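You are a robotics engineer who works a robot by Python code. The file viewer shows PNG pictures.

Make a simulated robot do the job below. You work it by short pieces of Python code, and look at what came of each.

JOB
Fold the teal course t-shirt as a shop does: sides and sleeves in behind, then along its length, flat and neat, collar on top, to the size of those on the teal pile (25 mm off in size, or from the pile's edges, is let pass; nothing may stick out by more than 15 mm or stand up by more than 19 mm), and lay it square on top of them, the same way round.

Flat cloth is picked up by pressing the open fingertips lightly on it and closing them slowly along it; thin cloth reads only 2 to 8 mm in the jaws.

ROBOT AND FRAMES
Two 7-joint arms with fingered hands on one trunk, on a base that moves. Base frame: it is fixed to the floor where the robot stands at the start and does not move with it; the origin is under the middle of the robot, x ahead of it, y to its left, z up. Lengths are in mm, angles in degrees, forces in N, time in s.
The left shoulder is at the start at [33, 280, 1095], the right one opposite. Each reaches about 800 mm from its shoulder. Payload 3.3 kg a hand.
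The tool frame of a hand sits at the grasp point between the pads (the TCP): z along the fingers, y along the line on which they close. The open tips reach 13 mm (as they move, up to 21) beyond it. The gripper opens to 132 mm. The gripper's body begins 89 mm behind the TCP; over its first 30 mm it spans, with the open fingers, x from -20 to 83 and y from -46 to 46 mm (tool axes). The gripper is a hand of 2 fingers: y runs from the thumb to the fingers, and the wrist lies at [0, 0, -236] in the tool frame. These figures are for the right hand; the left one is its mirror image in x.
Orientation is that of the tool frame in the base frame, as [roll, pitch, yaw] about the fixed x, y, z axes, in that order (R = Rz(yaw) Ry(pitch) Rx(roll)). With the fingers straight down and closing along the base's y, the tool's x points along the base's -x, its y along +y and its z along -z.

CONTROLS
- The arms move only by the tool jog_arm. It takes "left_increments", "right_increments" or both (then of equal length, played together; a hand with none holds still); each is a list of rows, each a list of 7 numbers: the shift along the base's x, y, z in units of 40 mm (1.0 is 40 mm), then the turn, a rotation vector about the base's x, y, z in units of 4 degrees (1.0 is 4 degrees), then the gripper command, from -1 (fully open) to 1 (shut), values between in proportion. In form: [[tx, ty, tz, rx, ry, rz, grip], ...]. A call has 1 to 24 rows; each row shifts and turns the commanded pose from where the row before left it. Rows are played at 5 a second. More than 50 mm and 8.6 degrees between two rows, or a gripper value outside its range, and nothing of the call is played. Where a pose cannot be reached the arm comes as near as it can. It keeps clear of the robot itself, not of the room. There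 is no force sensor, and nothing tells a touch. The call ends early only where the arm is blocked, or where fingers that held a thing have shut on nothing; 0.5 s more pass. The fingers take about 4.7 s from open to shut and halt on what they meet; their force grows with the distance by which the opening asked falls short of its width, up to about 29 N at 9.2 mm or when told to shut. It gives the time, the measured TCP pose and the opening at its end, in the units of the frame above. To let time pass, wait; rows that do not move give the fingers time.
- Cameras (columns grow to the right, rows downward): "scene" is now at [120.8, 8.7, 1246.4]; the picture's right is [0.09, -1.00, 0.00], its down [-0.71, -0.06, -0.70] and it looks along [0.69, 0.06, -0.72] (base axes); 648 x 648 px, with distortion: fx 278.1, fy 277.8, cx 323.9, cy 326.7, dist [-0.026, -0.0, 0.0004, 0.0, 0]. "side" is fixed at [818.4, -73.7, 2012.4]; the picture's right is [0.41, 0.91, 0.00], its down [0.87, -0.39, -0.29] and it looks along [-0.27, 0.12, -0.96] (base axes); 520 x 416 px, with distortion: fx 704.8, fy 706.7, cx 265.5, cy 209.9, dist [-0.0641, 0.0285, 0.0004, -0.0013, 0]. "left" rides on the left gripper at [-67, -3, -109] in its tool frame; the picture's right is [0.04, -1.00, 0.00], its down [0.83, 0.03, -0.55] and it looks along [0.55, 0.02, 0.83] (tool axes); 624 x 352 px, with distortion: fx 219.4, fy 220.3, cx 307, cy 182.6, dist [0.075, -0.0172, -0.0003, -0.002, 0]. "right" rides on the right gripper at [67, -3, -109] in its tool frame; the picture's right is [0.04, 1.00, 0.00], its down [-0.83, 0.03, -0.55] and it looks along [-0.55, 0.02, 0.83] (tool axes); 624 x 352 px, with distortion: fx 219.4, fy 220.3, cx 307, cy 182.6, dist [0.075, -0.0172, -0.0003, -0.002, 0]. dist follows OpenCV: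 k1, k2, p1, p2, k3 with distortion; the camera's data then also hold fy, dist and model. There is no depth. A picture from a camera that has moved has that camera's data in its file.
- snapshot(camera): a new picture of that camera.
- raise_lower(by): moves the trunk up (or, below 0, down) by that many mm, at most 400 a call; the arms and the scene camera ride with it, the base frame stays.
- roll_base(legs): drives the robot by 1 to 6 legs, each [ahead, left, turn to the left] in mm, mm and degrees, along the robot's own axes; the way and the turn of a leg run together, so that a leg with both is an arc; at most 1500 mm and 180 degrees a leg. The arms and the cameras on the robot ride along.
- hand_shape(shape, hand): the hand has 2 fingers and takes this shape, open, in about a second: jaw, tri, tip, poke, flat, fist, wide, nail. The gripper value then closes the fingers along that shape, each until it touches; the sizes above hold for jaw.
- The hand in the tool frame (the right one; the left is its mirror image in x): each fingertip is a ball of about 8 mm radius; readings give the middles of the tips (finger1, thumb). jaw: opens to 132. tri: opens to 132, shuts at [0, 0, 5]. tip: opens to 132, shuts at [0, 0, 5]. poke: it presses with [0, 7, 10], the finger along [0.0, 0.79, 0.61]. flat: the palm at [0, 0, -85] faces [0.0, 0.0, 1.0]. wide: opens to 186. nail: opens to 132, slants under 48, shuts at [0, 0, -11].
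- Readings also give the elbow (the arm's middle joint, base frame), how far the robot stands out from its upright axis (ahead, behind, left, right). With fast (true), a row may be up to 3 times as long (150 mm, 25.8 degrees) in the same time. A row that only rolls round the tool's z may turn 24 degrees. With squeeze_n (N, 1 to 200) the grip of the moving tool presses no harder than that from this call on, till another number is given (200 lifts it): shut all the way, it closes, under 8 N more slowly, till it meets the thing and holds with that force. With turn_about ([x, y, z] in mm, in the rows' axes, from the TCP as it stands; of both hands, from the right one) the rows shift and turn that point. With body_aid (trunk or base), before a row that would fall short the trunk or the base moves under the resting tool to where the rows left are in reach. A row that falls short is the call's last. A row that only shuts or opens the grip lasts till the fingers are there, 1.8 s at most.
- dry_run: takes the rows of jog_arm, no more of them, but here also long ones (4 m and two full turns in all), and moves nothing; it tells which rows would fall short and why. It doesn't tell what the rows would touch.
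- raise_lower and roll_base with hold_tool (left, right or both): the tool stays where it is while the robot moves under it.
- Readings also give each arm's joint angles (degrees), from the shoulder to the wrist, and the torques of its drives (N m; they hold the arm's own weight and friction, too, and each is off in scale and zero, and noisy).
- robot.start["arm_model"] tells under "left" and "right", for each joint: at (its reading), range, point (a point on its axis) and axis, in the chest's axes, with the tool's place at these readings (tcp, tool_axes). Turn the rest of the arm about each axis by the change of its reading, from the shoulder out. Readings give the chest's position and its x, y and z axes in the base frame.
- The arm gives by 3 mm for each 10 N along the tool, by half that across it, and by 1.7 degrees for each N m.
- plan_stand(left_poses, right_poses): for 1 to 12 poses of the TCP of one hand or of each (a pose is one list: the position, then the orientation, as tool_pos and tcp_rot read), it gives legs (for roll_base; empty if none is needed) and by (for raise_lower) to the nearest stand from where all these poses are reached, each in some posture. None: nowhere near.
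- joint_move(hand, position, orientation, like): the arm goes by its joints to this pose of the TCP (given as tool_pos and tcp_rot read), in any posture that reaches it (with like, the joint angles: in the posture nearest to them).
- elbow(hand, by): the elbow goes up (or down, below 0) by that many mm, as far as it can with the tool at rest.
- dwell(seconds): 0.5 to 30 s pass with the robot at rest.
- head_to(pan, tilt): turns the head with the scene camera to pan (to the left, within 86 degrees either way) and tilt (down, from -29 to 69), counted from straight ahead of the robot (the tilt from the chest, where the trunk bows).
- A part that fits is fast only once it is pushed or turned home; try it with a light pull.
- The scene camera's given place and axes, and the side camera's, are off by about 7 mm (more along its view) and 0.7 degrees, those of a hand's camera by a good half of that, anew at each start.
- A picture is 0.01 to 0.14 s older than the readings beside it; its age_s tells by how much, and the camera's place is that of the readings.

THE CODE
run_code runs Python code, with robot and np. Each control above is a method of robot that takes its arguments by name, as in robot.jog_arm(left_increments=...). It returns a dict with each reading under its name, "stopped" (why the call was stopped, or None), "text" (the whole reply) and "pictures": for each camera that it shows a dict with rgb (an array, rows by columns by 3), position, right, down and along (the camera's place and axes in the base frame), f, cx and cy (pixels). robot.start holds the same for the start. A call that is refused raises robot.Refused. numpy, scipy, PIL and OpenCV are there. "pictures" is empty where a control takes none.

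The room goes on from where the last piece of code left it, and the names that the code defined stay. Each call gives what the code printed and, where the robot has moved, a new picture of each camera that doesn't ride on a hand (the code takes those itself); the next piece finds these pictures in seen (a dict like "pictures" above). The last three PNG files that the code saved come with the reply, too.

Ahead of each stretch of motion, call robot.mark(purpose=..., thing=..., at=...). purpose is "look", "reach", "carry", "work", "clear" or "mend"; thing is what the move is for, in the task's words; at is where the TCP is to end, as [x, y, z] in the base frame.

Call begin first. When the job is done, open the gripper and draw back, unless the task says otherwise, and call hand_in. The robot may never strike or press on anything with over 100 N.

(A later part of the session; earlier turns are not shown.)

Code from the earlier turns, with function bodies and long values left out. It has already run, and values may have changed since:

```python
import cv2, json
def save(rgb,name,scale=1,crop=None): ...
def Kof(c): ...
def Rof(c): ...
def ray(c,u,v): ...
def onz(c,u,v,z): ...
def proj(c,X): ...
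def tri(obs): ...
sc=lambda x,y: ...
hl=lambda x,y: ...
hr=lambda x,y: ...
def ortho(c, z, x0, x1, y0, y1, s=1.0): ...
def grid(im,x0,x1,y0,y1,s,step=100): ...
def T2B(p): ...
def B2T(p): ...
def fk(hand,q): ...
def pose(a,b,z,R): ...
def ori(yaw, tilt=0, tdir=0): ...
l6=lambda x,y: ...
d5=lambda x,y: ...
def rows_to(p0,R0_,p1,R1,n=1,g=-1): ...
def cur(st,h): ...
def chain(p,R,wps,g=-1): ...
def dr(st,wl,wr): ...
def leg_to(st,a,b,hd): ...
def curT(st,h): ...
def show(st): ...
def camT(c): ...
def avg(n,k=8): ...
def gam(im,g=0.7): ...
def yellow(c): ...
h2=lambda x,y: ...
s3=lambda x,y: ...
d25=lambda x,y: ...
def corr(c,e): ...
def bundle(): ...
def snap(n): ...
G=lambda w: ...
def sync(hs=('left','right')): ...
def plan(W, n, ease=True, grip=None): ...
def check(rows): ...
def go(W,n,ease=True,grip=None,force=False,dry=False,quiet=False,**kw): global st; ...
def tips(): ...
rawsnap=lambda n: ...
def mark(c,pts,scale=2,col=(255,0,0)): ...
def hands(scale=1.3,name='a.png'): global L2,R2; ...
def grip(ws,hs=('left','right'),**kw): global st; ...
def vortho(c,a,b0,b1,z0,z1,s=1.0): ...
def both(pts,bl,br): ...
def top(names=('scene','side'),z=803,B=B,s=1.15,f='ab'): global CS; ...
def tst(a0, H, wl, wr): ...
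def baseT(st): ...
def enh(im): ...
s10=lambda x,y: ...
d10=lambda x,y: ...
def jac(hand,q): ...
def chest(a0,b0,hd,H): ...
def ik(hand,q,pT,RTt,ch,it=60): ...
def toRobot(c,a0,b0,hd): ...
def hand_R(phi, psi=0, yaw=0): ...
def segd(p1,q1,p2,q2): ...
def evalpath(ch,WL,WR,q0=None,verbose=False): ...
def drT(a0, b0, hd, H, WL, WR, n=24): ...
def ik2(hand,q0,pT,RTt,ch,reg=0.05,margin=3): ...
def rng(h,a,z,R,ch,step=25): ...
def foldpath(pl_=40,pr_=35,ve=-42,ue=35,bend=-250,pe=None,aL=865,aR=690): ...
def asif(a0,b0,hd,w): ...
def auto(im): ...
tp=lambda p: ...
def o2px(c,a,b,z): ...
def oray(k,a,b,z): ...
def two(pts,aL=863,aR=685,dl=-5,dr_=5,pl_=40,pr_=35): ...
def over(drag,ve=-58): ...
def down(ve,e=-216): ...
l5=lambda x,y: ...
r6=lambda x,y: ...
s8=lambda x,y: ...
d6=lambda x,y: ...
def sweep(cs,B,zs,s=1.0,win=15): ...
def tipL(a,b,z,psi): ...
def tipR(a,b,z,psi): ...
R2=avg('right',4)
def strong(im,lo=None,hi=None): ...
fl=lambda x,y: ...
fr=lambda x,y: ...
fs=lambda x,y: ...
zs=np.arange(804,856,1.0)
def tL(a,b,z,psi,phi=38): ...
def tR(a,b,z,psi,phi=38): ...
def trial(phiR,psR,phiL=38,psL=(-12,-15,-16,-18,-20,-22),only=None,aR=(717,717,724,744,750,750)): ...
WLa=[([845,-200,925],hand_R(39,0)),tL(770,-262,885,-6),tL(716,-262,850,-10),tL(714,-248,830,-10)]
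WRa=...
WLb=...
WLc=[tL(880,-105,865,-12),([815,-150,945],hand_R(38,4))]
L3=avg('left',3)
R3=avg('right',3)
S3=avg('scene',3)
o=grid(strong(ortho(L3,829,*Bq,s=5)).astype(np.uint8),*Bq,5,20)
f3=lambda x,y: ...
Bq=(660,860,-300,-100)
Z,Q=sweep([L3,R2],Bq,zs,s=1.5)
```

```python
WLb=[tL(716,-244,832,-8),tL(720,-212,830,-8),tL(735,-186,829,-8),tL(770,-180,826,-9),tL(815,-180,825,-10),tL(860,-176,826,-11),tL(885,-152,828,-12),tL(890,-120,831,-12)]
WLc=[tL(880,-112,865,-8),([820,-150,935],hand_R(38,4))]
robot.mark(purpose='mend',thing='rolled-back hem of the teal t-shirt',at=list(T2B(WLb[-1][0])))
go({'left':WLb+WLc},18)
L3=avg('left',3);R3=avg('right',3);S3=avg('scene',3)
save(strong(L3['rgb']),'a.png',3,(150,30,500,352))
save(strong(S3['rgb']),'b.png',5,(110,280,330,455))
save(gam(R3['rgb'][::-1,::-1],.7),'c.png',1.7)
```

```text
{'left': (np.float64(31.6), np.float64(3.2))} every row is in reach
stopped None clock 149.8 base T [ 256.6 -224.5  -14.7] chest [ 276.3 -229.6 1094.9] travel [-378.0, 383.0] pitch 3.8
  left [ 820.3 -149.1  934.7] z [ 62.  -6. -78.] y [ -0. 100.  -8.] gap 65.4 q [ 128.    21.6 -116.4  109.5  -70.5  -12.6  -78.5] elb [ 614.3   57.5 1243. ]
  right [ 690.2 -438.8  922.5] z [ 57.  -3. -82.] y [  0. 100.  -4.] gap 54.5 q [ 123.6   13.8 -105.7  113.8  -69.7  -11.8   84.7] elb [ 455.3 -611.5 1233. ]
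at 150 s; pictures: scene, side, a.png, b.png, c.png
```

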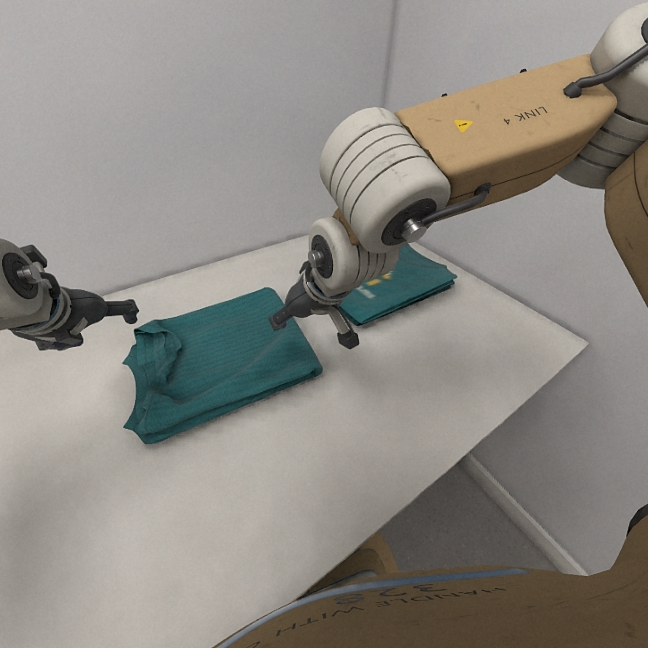

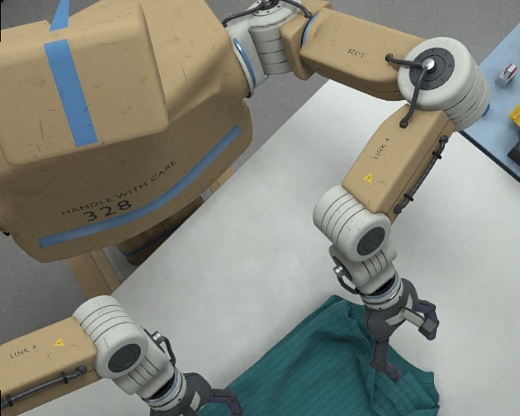

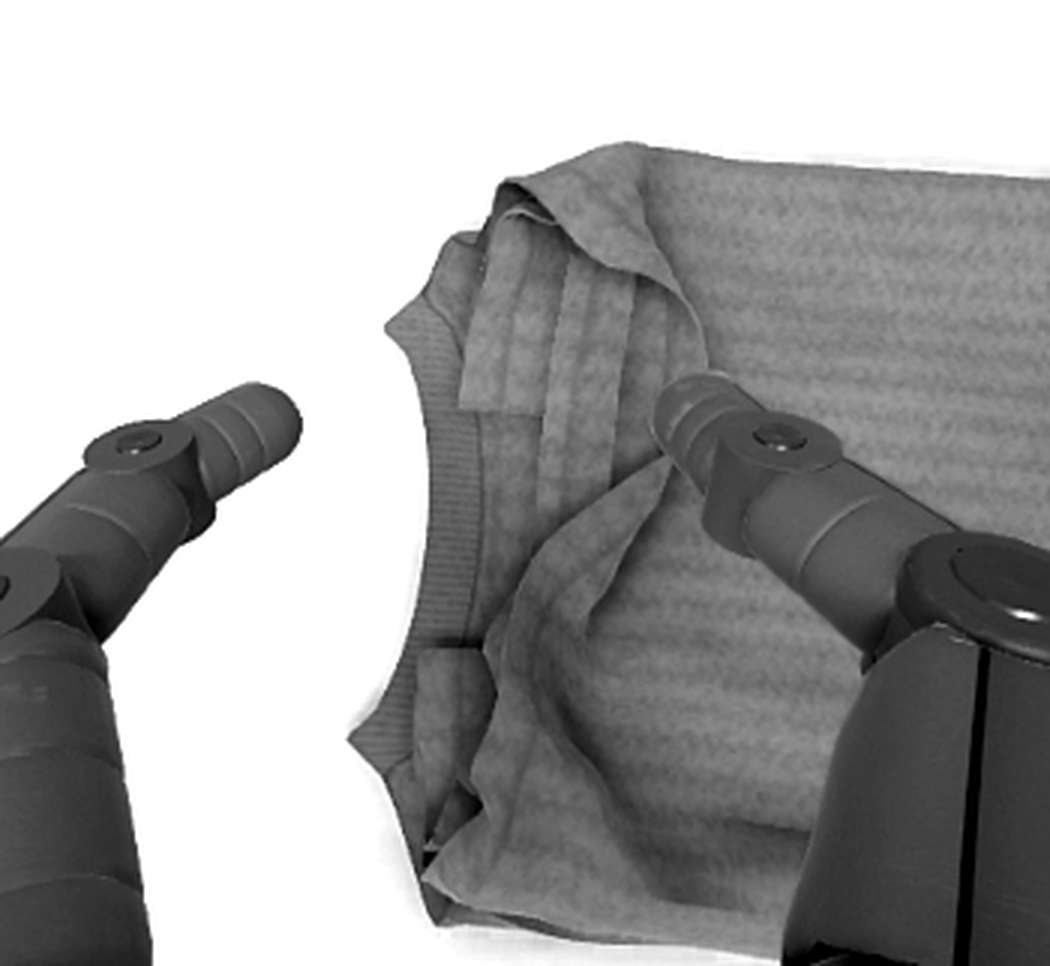

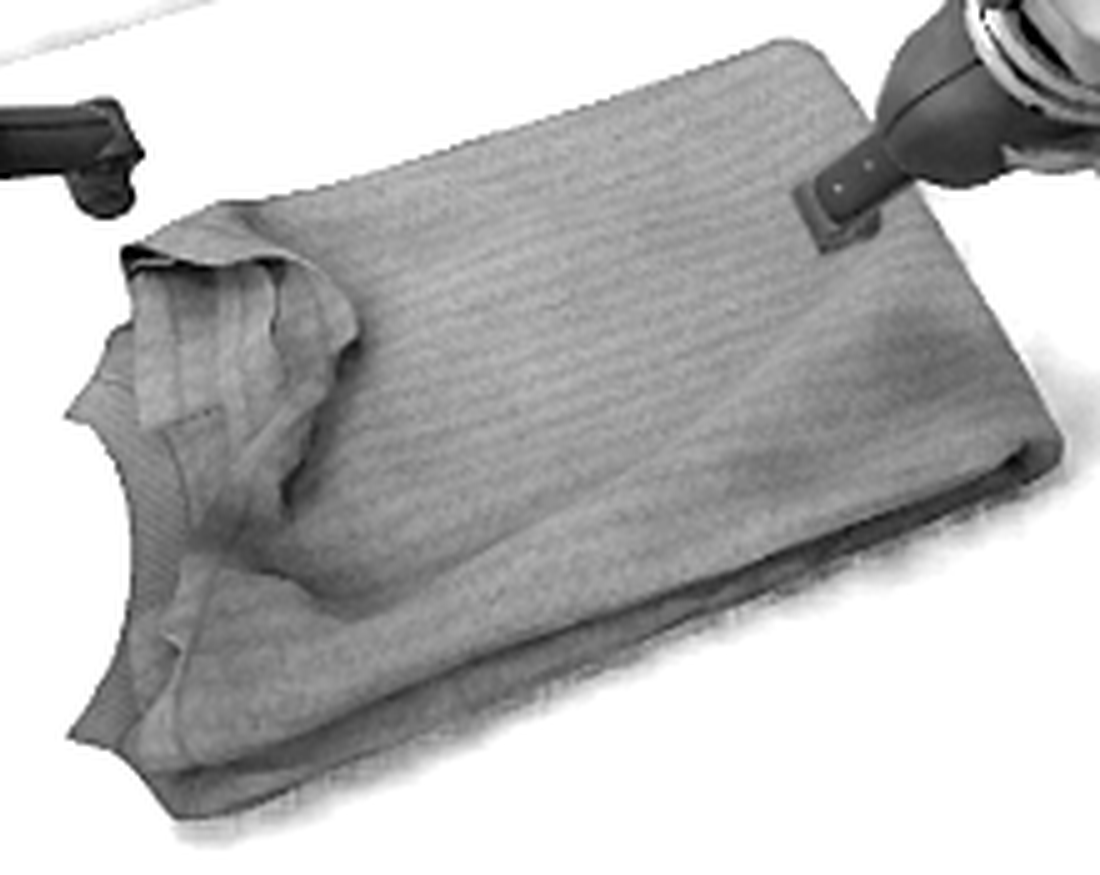

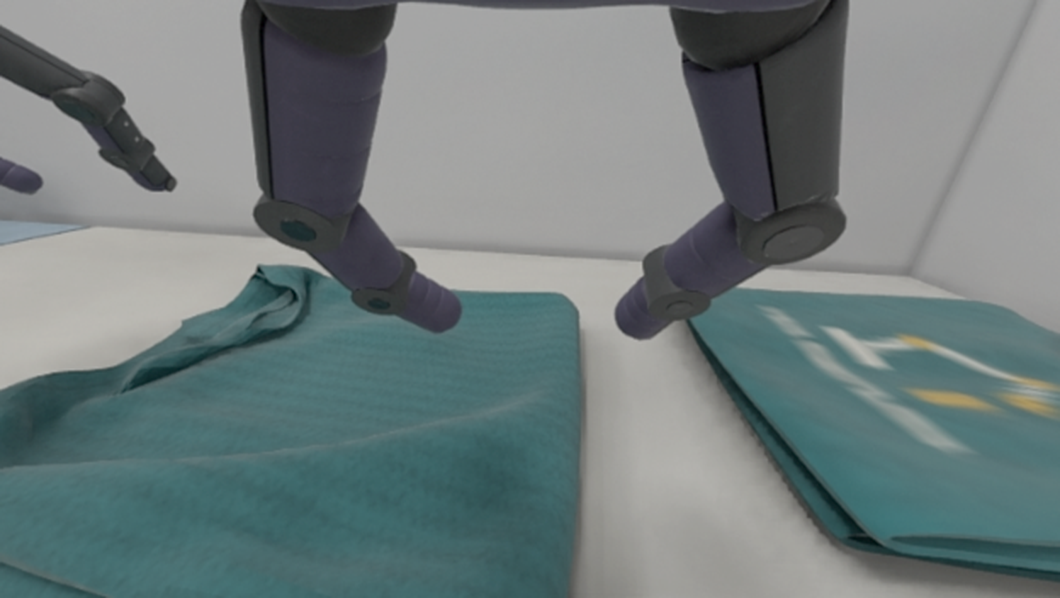

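```python
Bq=(660,960,-300,-100)
o1=grid(strong(ortho(L3,825,*Bq,s=3.2)).astype(np.uint8),*Bq,3.2,20);o2=grid(strong(ortho(S3,825,*Bq,s=3.2)).astype(np.uint8),*Bq,3.2,20);o3=grid(strong(ortho(R3,825,*Bq,s=3.2)).astype(np.uint8),*Bq,3.2,20)
save(np.hstack([o1,o2,o3]),'a.png')
save(strong(R3['rgb'][::-1,::-1]),'b.png',5,(0,130,240,300))
Z,Q=sweep([L3,S3,R3],Bq,zs,s=1.5)
print('   ',list(range(-140,-290,-10)))
for a in range(920,665,-10): print(a,[ (int(Z[int((960-a)*1.5),int((-100-b)*1.5)]) if Q[int((960-a)*1.5),int((-100-b)*1.5)]>.3 else 0) for b in range(-140,-290,-10)])
```

```text
[-140, -150, -160, -170, -180, -190, -200, -210, -220, -230, -240, -250, -260, -270, -280]
920 [841, 839, 839, 821, 841, 842, 839, 835, 0, 0, 825, 824, 0, 821, 821]
910 [808, 833, 833, 840, 841, 841, 837, 836, 832, 830, 825, 825, 0, 0, 826]
900 [806, 806, 0, 837, 835, 836, 837, 836, 833, 832, 0, 0, 0, 0, 0]
890 [805, 805, 0, 0, 836, 837, 837, 836, 835, 831, 0, 817, 0, 0, 816]
880 [804, 0, 811, 0, 816, 816, 837, 837, 837, 832, 831, 817, 817, 816, 816]
870 [804, 812, 810, 811, 815, 0, 823, 822, 839, 829, 828, 0, 817, 817, 0]
860 [804, 813, 809, 810, 814, 0, 823, 823, 822, 827, 826, 0, 817, 818, 819]
850 [804, 804, 808, 809, 813, 814, 822, 822, 822, 821, 0, 0, 817, 820, 820]
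840 [804, 804, 807, 0, 810, 841, 821, 820, 0, 0, 0, 0, 0, 0, 819]
830 [804, 804, 0, 0, 811, 840, 0, 0, 0, 0, 0, 0, 0, 817, 818]
820 [0, 804, 0, 0, 0, 841, 0, 0, 821, 820, 817, 0, 0, 817, 821]
810 [804, 804, 0, 0, 0, 0, 823, 823, 822, 821, 0, 0, 0, 0, 0]
800 [804, 804, 0, 0, 821, 822, 823, 821, 821, 821, 819, 819, 0, 0, 815]
790 [0, 804, 0, 0, 804, 822, 821, 820, 820, 820, 820, 822, 809, 815, 854]
780 [0, 0, 0, 0, 0, 823, 822, 819, 820, 820, 819, 817, 816, 816, 854]
770 [0, 0, 0, 818, 819, 820, 819, 819, 821, 820, 818, 817, 816, 816, 815]
760 [0, 0, 0, 0, 818, 818, 818, 812, 812, 821, 819, 817, 816, 816, 816]
750 [0, 0, 0, 835, 819, 819, 823, 823, 822, 822, 821, 829, 810, 809, 817]
740 [0, 0, 834, 836, 826, 822, 824, 807, 819, 820, 822, 811, 811, 811, 820]
730 [0, 0, 0, 837, 829, 829, 824, 816, 816, 817, 818, 819, 821, 821, 821]
720 [0, 0, 0, 0, 0, 0, 0, 0, 816, 827, 828, 830, 0, 0, 0]
710 [0, 0, 0, 0, 0, 0, 847, 846, 0, 827, 829, 830, 838, 0, 833]
700 [0, 0, 0, 0, 0, 0, 838, 839, 846, 0, 0, 836, 832, 839, 835]
690 [0, 0, 0, 0, 0, 0, 0, 0, 0, 0, 0, 0, 0, 0, 836]
680 [0, 0, 0, 0, 0, 0, 0, 0, 0, 811, 0, 0, 826, 0, 851]
670 [0, 0, 0, 0, 0, 0, 0, 0, 810, 811, 0, 828, 826, 819, 819]
at 150 s; pictures: a.png, b.png
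```

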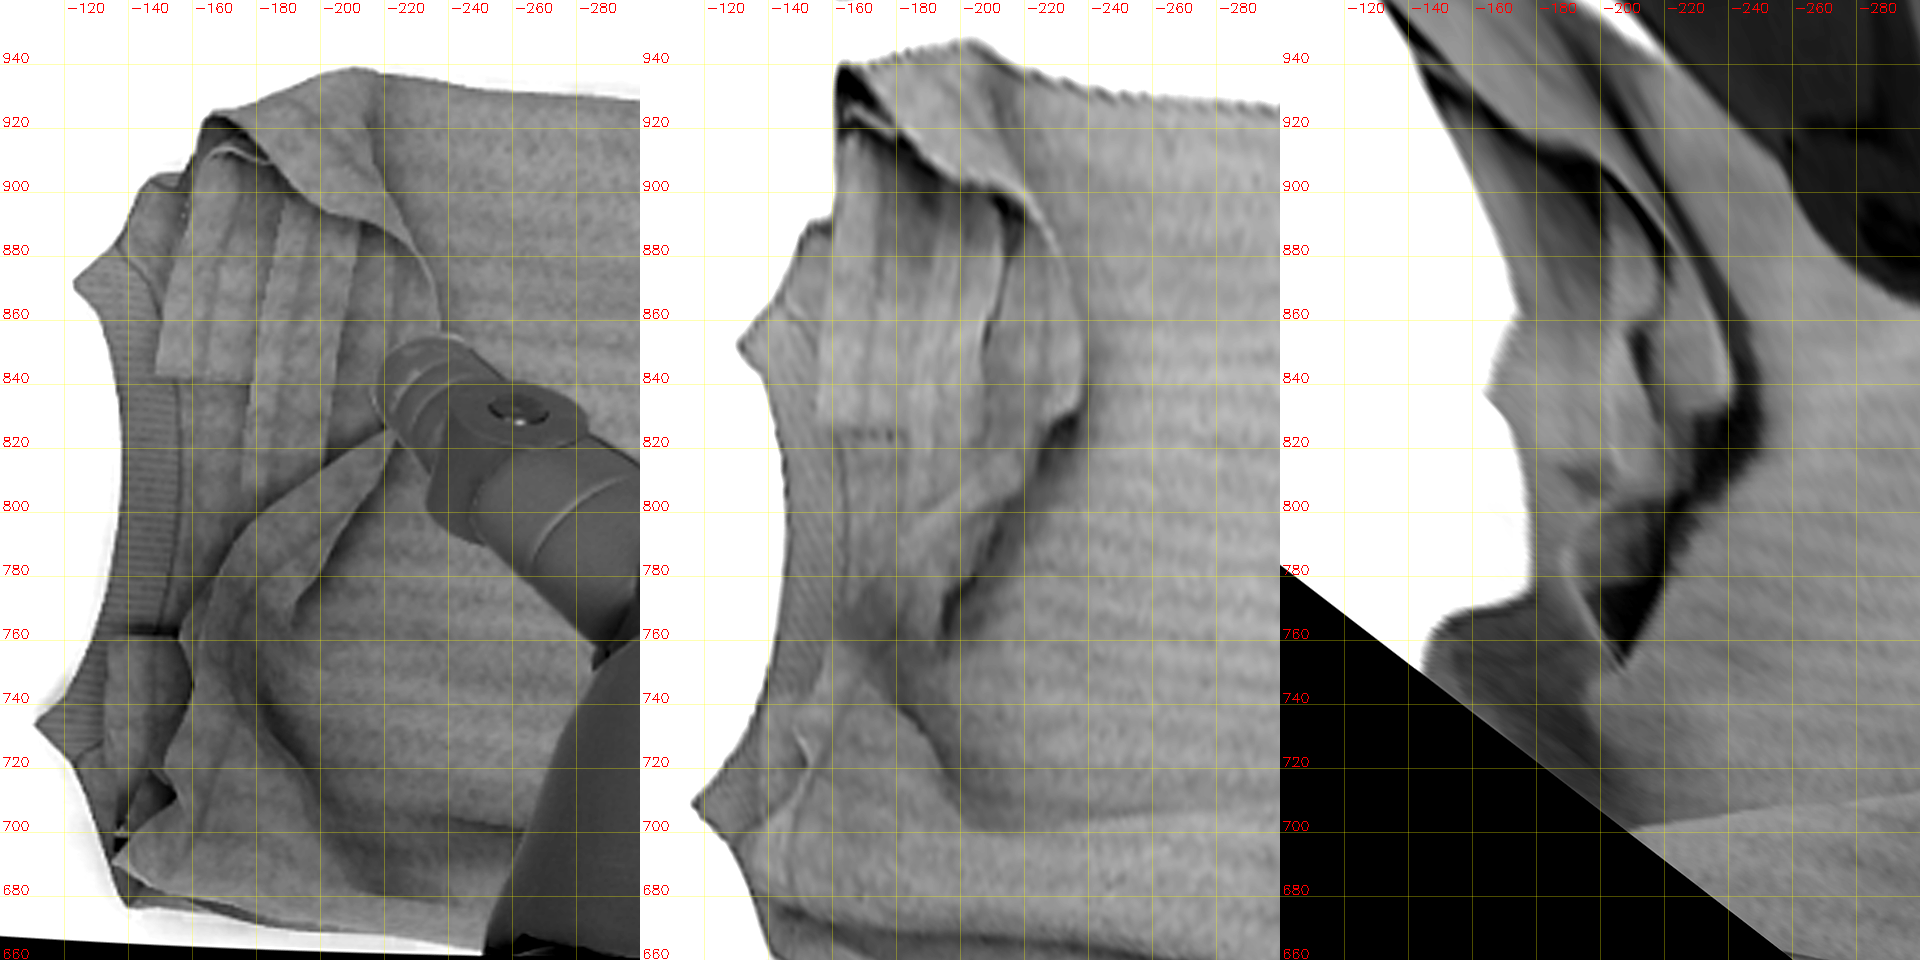

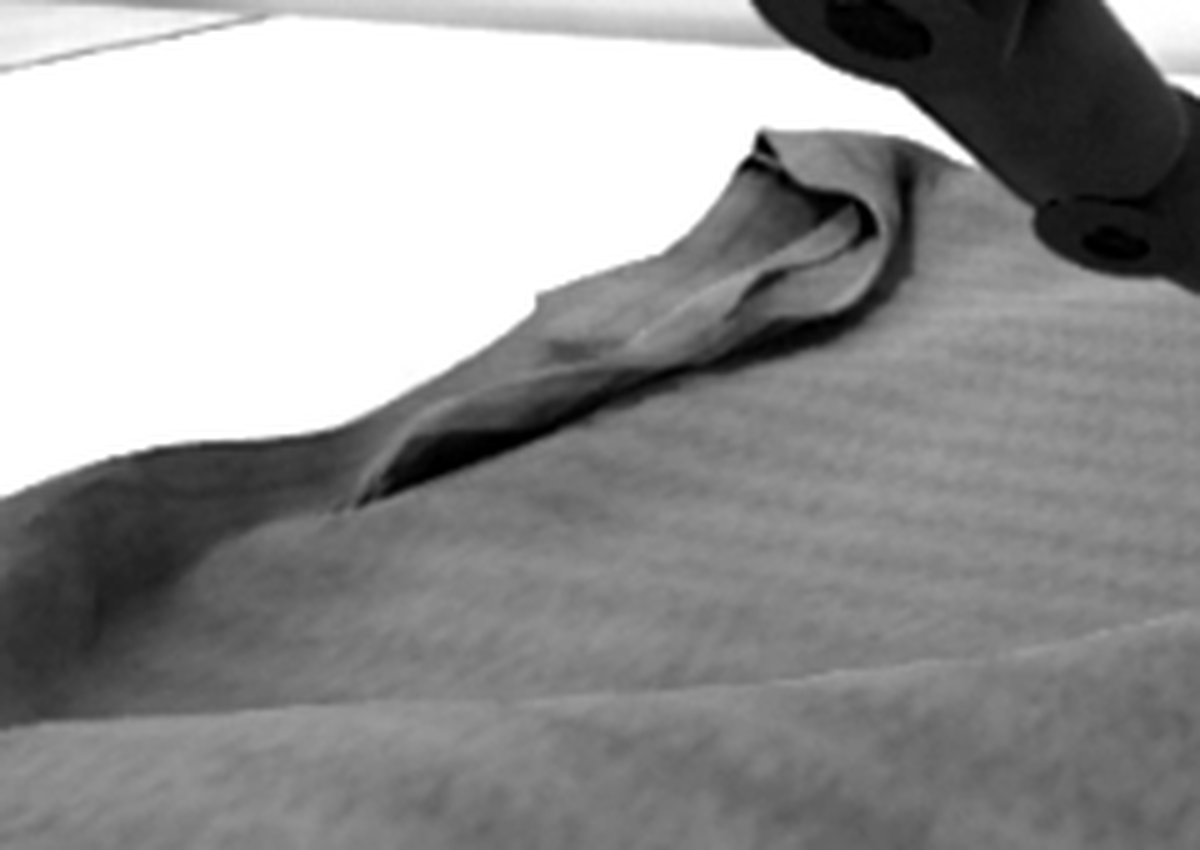

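```python
W1=[tL(850,-245,885,-2),tL(874,-262,845,-5),tL(874,-250,826,-6),tL(869,-226,824.5,-6),tL(856,-198,826,-7),tL(846,-168,825,-8),tL(842,-140,820,-9),tL(842,-112,820,-9),tL(842,-104,860,-5),([825,-160,935],hand_R(38,5))]
robot.mark(purpose='mend',thing='rolled-back hem of the teal t-shirt',at=list(T2B(W1[7][0])))
go({'left':W1},22)
L3=avg('left',3);R3=avg('right',3);S3=avg('scene',3)
save(strong(L3['rgb']),'a.png',3,(150,30,500,352))
save(strong(S3['rgb']),'b.png',5,(110,280,330,455))
save(strong(R3['rgb'][::-1,::-1]),'c.png',4,(0,130,350,352))
```

```text
{'left': (np.float64(28.7), np.float64(2.5))} every row is in reach
stopped None clock 154.6 base T [ 256.6 -224.7  -14.7] chest [ 276.3 -229.8 1095.6] travel [-378.0, 383.0] pitch 3.8
  left [ 825.3 -158.7  935.4] z [ 62.  -7. -78.] y [  0. 100.  -8.] gap 65.4 q [ 127.6   20.3 -116.7  107.   -69.3  -12.1  -79.4] elb [ 614.7   50.8 1243. ]
  right [ 690.2 -439.   922.5] z [ 57.  -3. -82.] y [  0. 100.  -4.] gap 54.5 q [ 123.5   13.8 -105.7  113.8  -69.7  -11.9   84.7] elb [ 455.7 -610.6 1233. ]
at 155 s; pictures: scene, side, a.png, b.png, c.png
```

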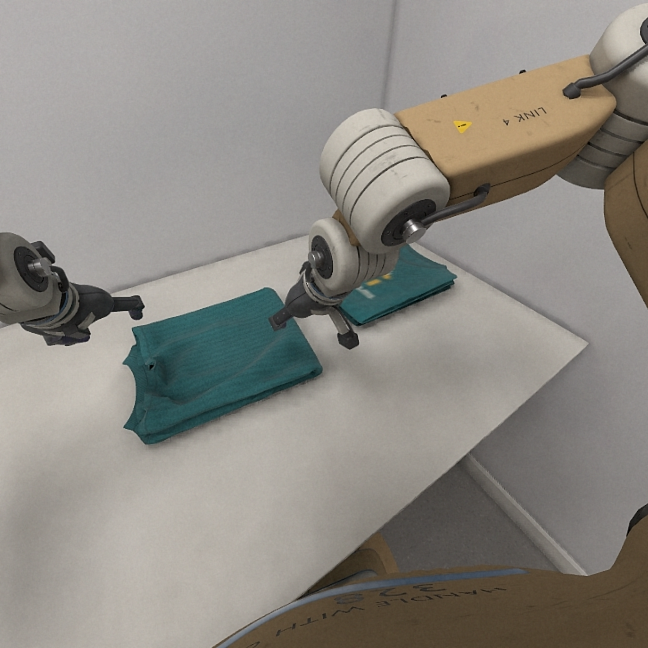

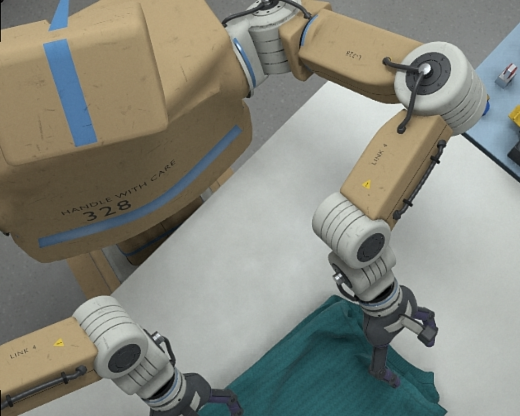

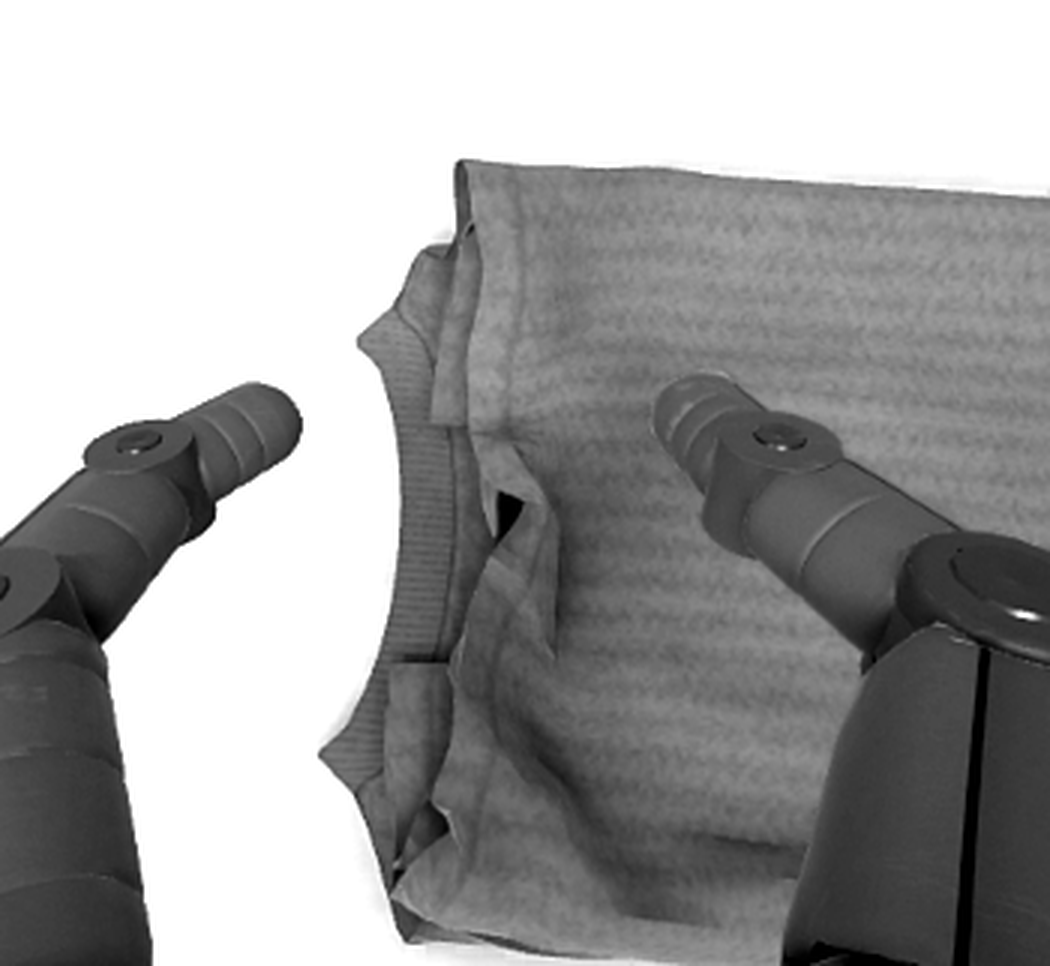

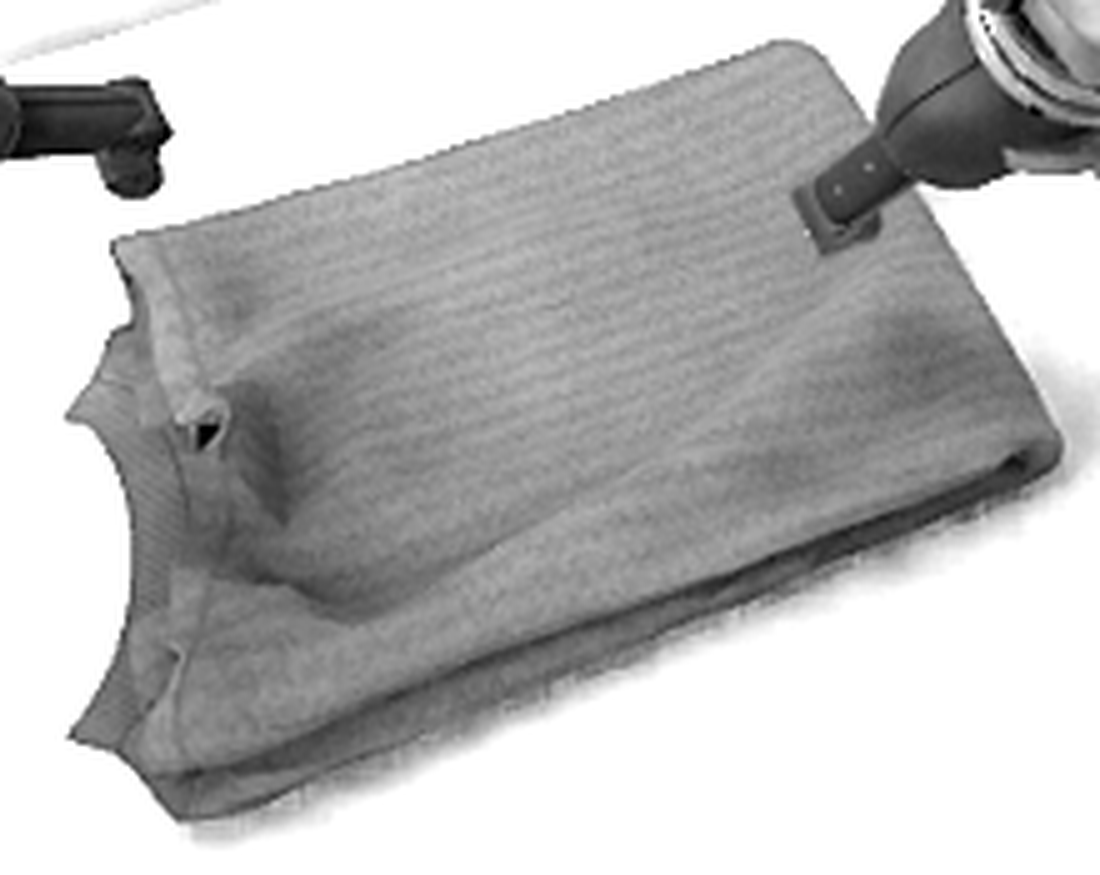

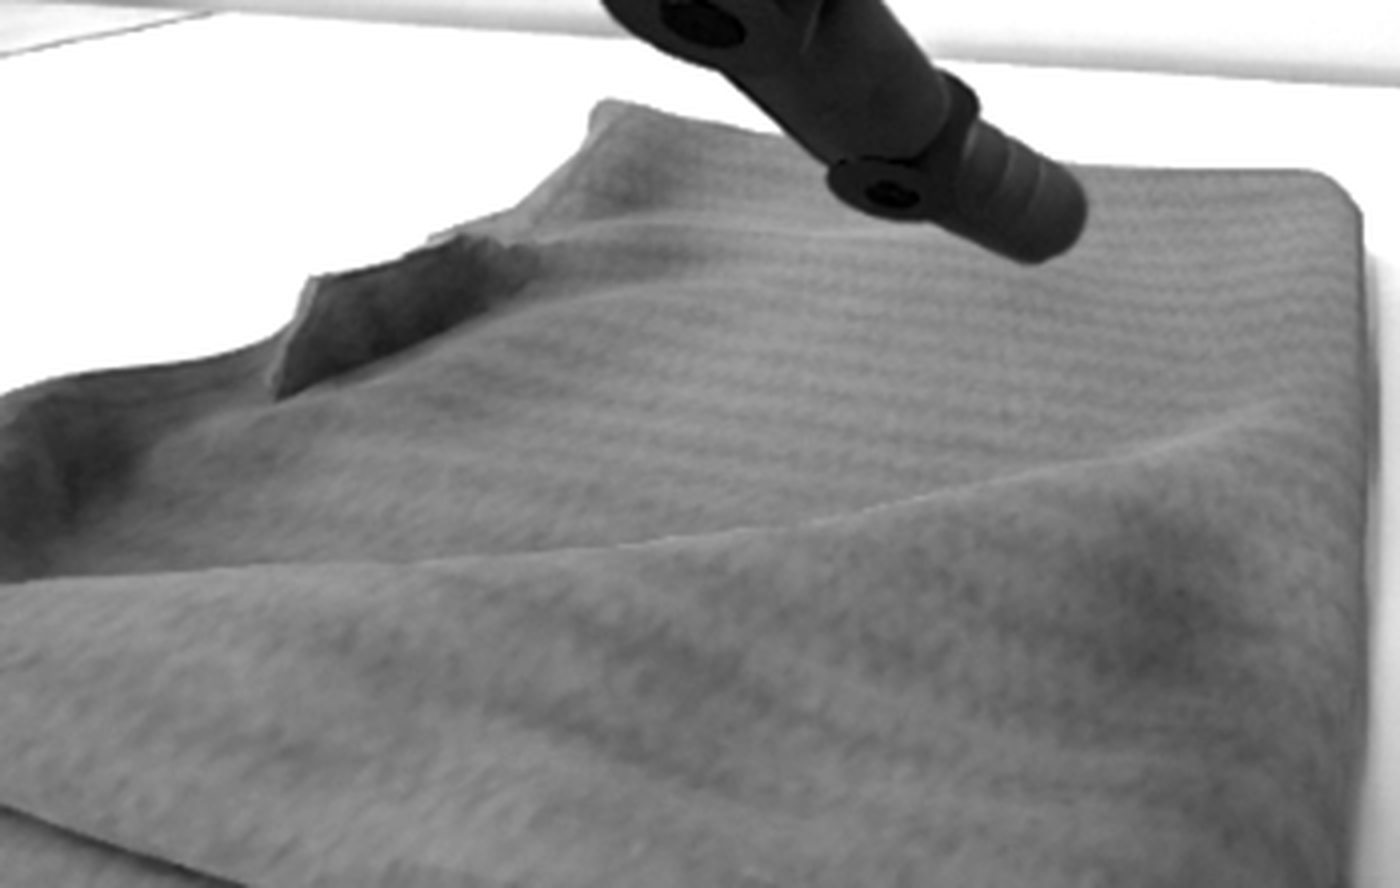

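```python
Bq=(660,960,-300,-100)
o1=grid(strong(ortho(L3,825,*Bq,s=3.2),40,120).astype(np.uint8),*Bq,3.2,20);o2=grid(strong(ortho(S3,825,*Bq,s=3.2),30,110).astype(np.uint8),*Bq,3.2,20)
save(np.hstack([o1,o2]),'a.png')
f3=lambda x,y:(L3,150+x/3-.33,30+y/3-.33)
s3=lambda x,y:(S3,110+x/5-.4,280+y/5-.4)
r3=lambda x,y:(R3,623-(x/4-.37),351-(130+y/4-.37))
for n,pts in {'hole':[f3(523,500),s3(220,424)],'hole2':[f3(498,492),s3(195,427)],'hole3':[f3(500,540),s3(203,447)],'wall base':[f3(555,655),s3(287,525),r3(277,398)],'far corner':[f3(462,160),s3(113,240),r3(603,100)],'kink':[f3(435,803),s3(170,643)],'near corner':[f3(392,897),s3(138,735)],'e':[f3(452,668),s3(182,568)]}.items(): print(n,tri(pts))
Z,Q=sweep([L3,S3],Bq,zs,s=1.5)
print('   ',list(range(-140,-290,-10)))
for a in range(920,665,-10): print(a,[ (int(Z[int((960-a)*1.5),int((-100-b)*1.5)]) if Q[int((960-a)*1.5),int((-100-b)*1.5)]>.35 else 0) for b in range(-140,-290,-10)])
```

```text
hole (array([ 815.7, -181.2,  824.8]), [0.1, 0.1])
hole2 (array([ 818.6, -172.7,  825.4]), [0.3, 0.3])
hole3 (array([ 802.6, -173.6,  829.3]), [1.4, 1.4])
wall base (array([ 761.5, -192.1,  818.1]), [0.0, 0.9, 0.9])
far corner (array([ 925.6, -161.6,  842.2]), [1.8, 2.7, 1.9])
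kink (array([ 720.7, -150.8,  832. ]), [1.2, 1.2])
near corner (array([ 693.2, -136.8,  830.2]), [0.7, 0.7])
e (array([ 759. , -156.4,  821. ]), [0.7, 0.7])
    [-140, -150, -160, -170, -180, -190, -200, -210, -220, -230, -240, -250, -260, -270, -280]
920 [807, 824, 824, 824, 837, 834, 832, 830, 828, 827, 826, 825, 825, 825, 824]
910 [806, 807, 826, 827, 838, 836, 833, 828, 826, 825, 824, 824, 824, 825, 825]
900 [805, 805, 804, 832, 834, 838, 827, 826, 824, 818, 818, 818, 818, 819, 819]
890 [805, 805, 0, 833, 833, 831, 827, 820, 817, 817, 816, 816, 817, 816, 817]
880 [804, 0, 0, 825, 828, 827, 822, 817, 817, 806, 816, 816, 816, 816, 816]
870 [804, 810, 823, 822, 824, 819, 818, 805, 829, 829, 830, 829, 807, 807, 808]
860 [805, 810, 813, 819, 818, 818, 818, 818, 818, 818, 843, 843, 829, 830, 830]
850 [804, 809, 811, 0, 0, 817, 818, 817, 817, 0, 843, 0, 0, 832, 820]
840 [804, 809, 0, 0, 0, 0, 830, 815, 815, 814, 0, 0, 0, 0, 836]
830 [804, 804, 824, 825, 826, 832, 831, 813, 814, 814, 0, 0, 0, 0, 808]
820 [804, 804, 824, 825, 826, 826, 826, 813, 826, 807, 827, 0, 0, 0, 0]
810 [804, 804, 826, 826, 827, 827, 825, 824, 807, 807, 808, 0, 0, 0, 0]
800 [804, 804, 0, 828, 828, 827, 824, 825, 808, 820, 820, 0, 0, 0, 0]
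790 [804, 804, 820, 820, 819, 825, 825, 826, 821, 821, 820, 842, 816, 817, 0]
780 [804, 804, 818, 820, 827, 826, 826, 828, 821, 821, 819, 818, 816, 804, 0]
770 [804, 0, 0, 818, 818, 827, 827, 829, 821, 820, 852, 817, 816, 816, 816]
760 [804, 0, 0, 819, 819, 820, 821, 812, 811, 832, 852, 817, 816, 816, 816]
750 [806, 845, 831, 833, 821, 821, 821, 832, 832, 822, 840, 839, 838, 838, 827]
740 [843, 844, 832, 834, 822, 822, 830, 819, 819, 820, 821, 830, 811, 811, 810]
730 [843, 843, 833, 835, 828, 828, 827, 816, 816, 817, 818, 819, 821, 822, 0]
720 [0, 833, 834, 836, 836, 827, 827, 836, 836, 817, 806, 829, 0, 0, 804]
710 [841, 834, 834, 837, 837, 824, 829, 836, 836, 827, 828, 829, 810, 812, 813]
700 [0, 0, 0, 826, 836, 836, 836, 838, 838, 807, 828, 810, 811, 0, 0]
690 [810, 0, 0, 0, 0, 0, 844, 841, 841, 0, 0, 0, 0, 0, 848]
680 [808, 0, 829, 827, 826, 827, 828, 827, 827, 827, 811, 824, 822, 820, 848]
670 [809, 807, 806, 827, 826, 827, 828, 827, 827, 826, 825, 824, 823, 822, 815]
at 155 s; pictures: a.png
```

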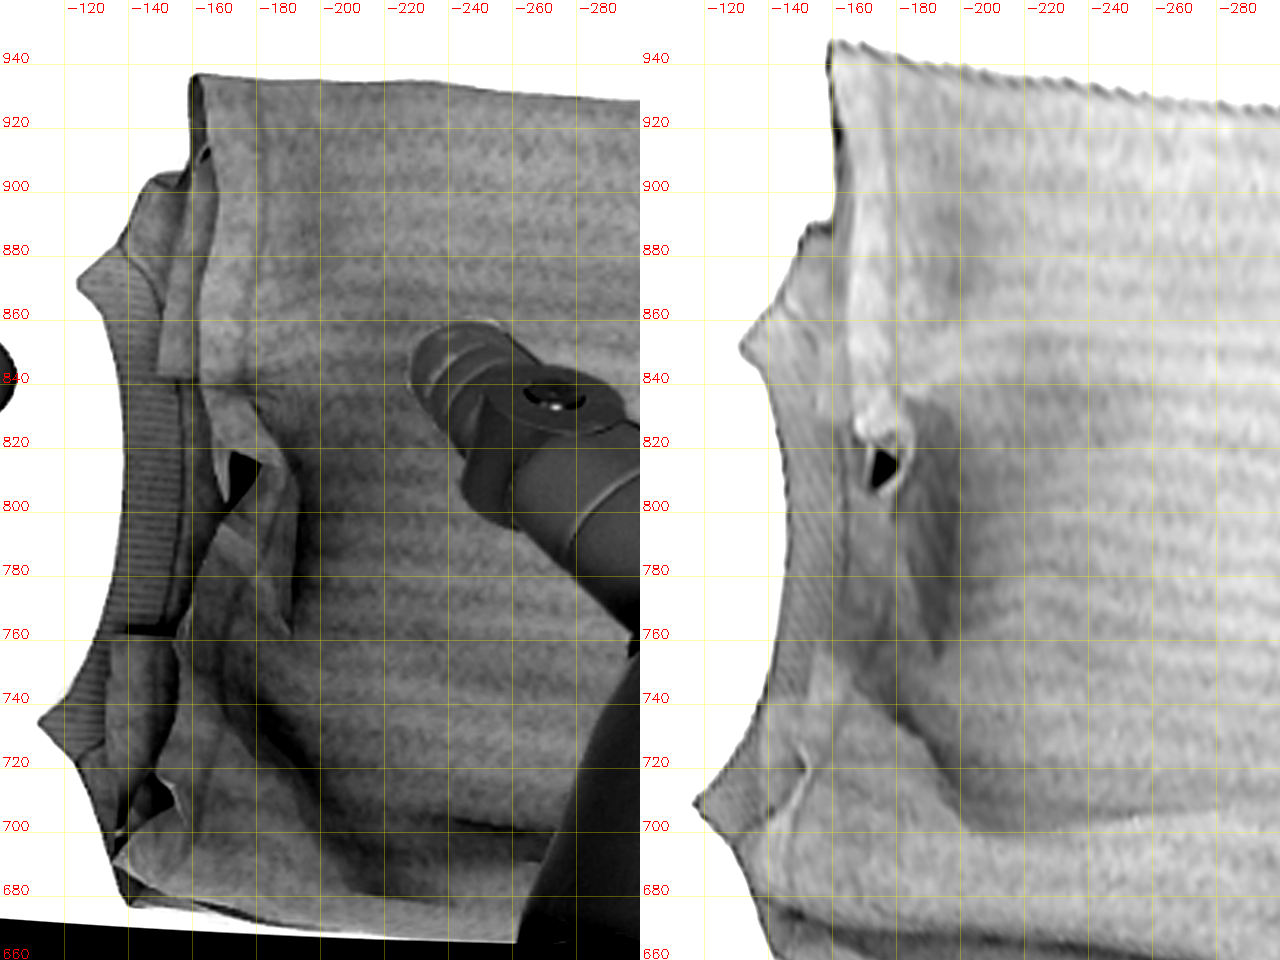

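```python
W1=[tL(812,-225,880,-2),tL(804,-230,842,-5),tL(804,-216,823,-6),tL(803,-192,820,-7),tL(801,-166,817,-8),tL(798,-136,817,-8),tL(800,-126,850,-4),([825,-175,935],hand_R(38,8))]
robot.mark(purpose='mend',thing='ridge in the hem of the teal t-shirt',at=list(T2B(W1[5][0])))
go({'left':W1},17)
L3=avg('left',3);R3=avg('right',3);S3=avg('scene',3)
save(strong(L3['rgb']),'a.png',3,(150,30,500,352))
save(strong(S3['rgb']),'b.png',5,(110,280,330,455))
save(strong(R3['rgb'][::-1,::-1]),'c.png',4,(0,130,350,352))
```

```text
{'left': (np.float64(28.4), np.float64(2.9))} every row is in reach
stopped None clock 158.4 base T [ 256.7 -224.7  -14.7] chest [ 276.3 -229.8 1095.8] travel [-378.0, 383.0] pitch 3.8
  left [ 826.  -174.2  934.9] z [ 61. -11. -78.] y [ -0.  99. -14.] gap 65.4 q [ 127.6   19.7 -117.3  106.4  -66.2  -12.5  -77.9] elb [ 614.5   47.7 1243. ]
  right [ 690.2 -438.9  922.4] z [ 57.  -3. -82.] y [  0. 100.  -4.] gap 54.5 q [ 123.4   13.8 -105.7  113.8  -69.7  -12.    84.7] elb [ 455.7 -610.6 1233. ]
at 158 s; pictures: scene, side, a.png, b.png, c.png
```

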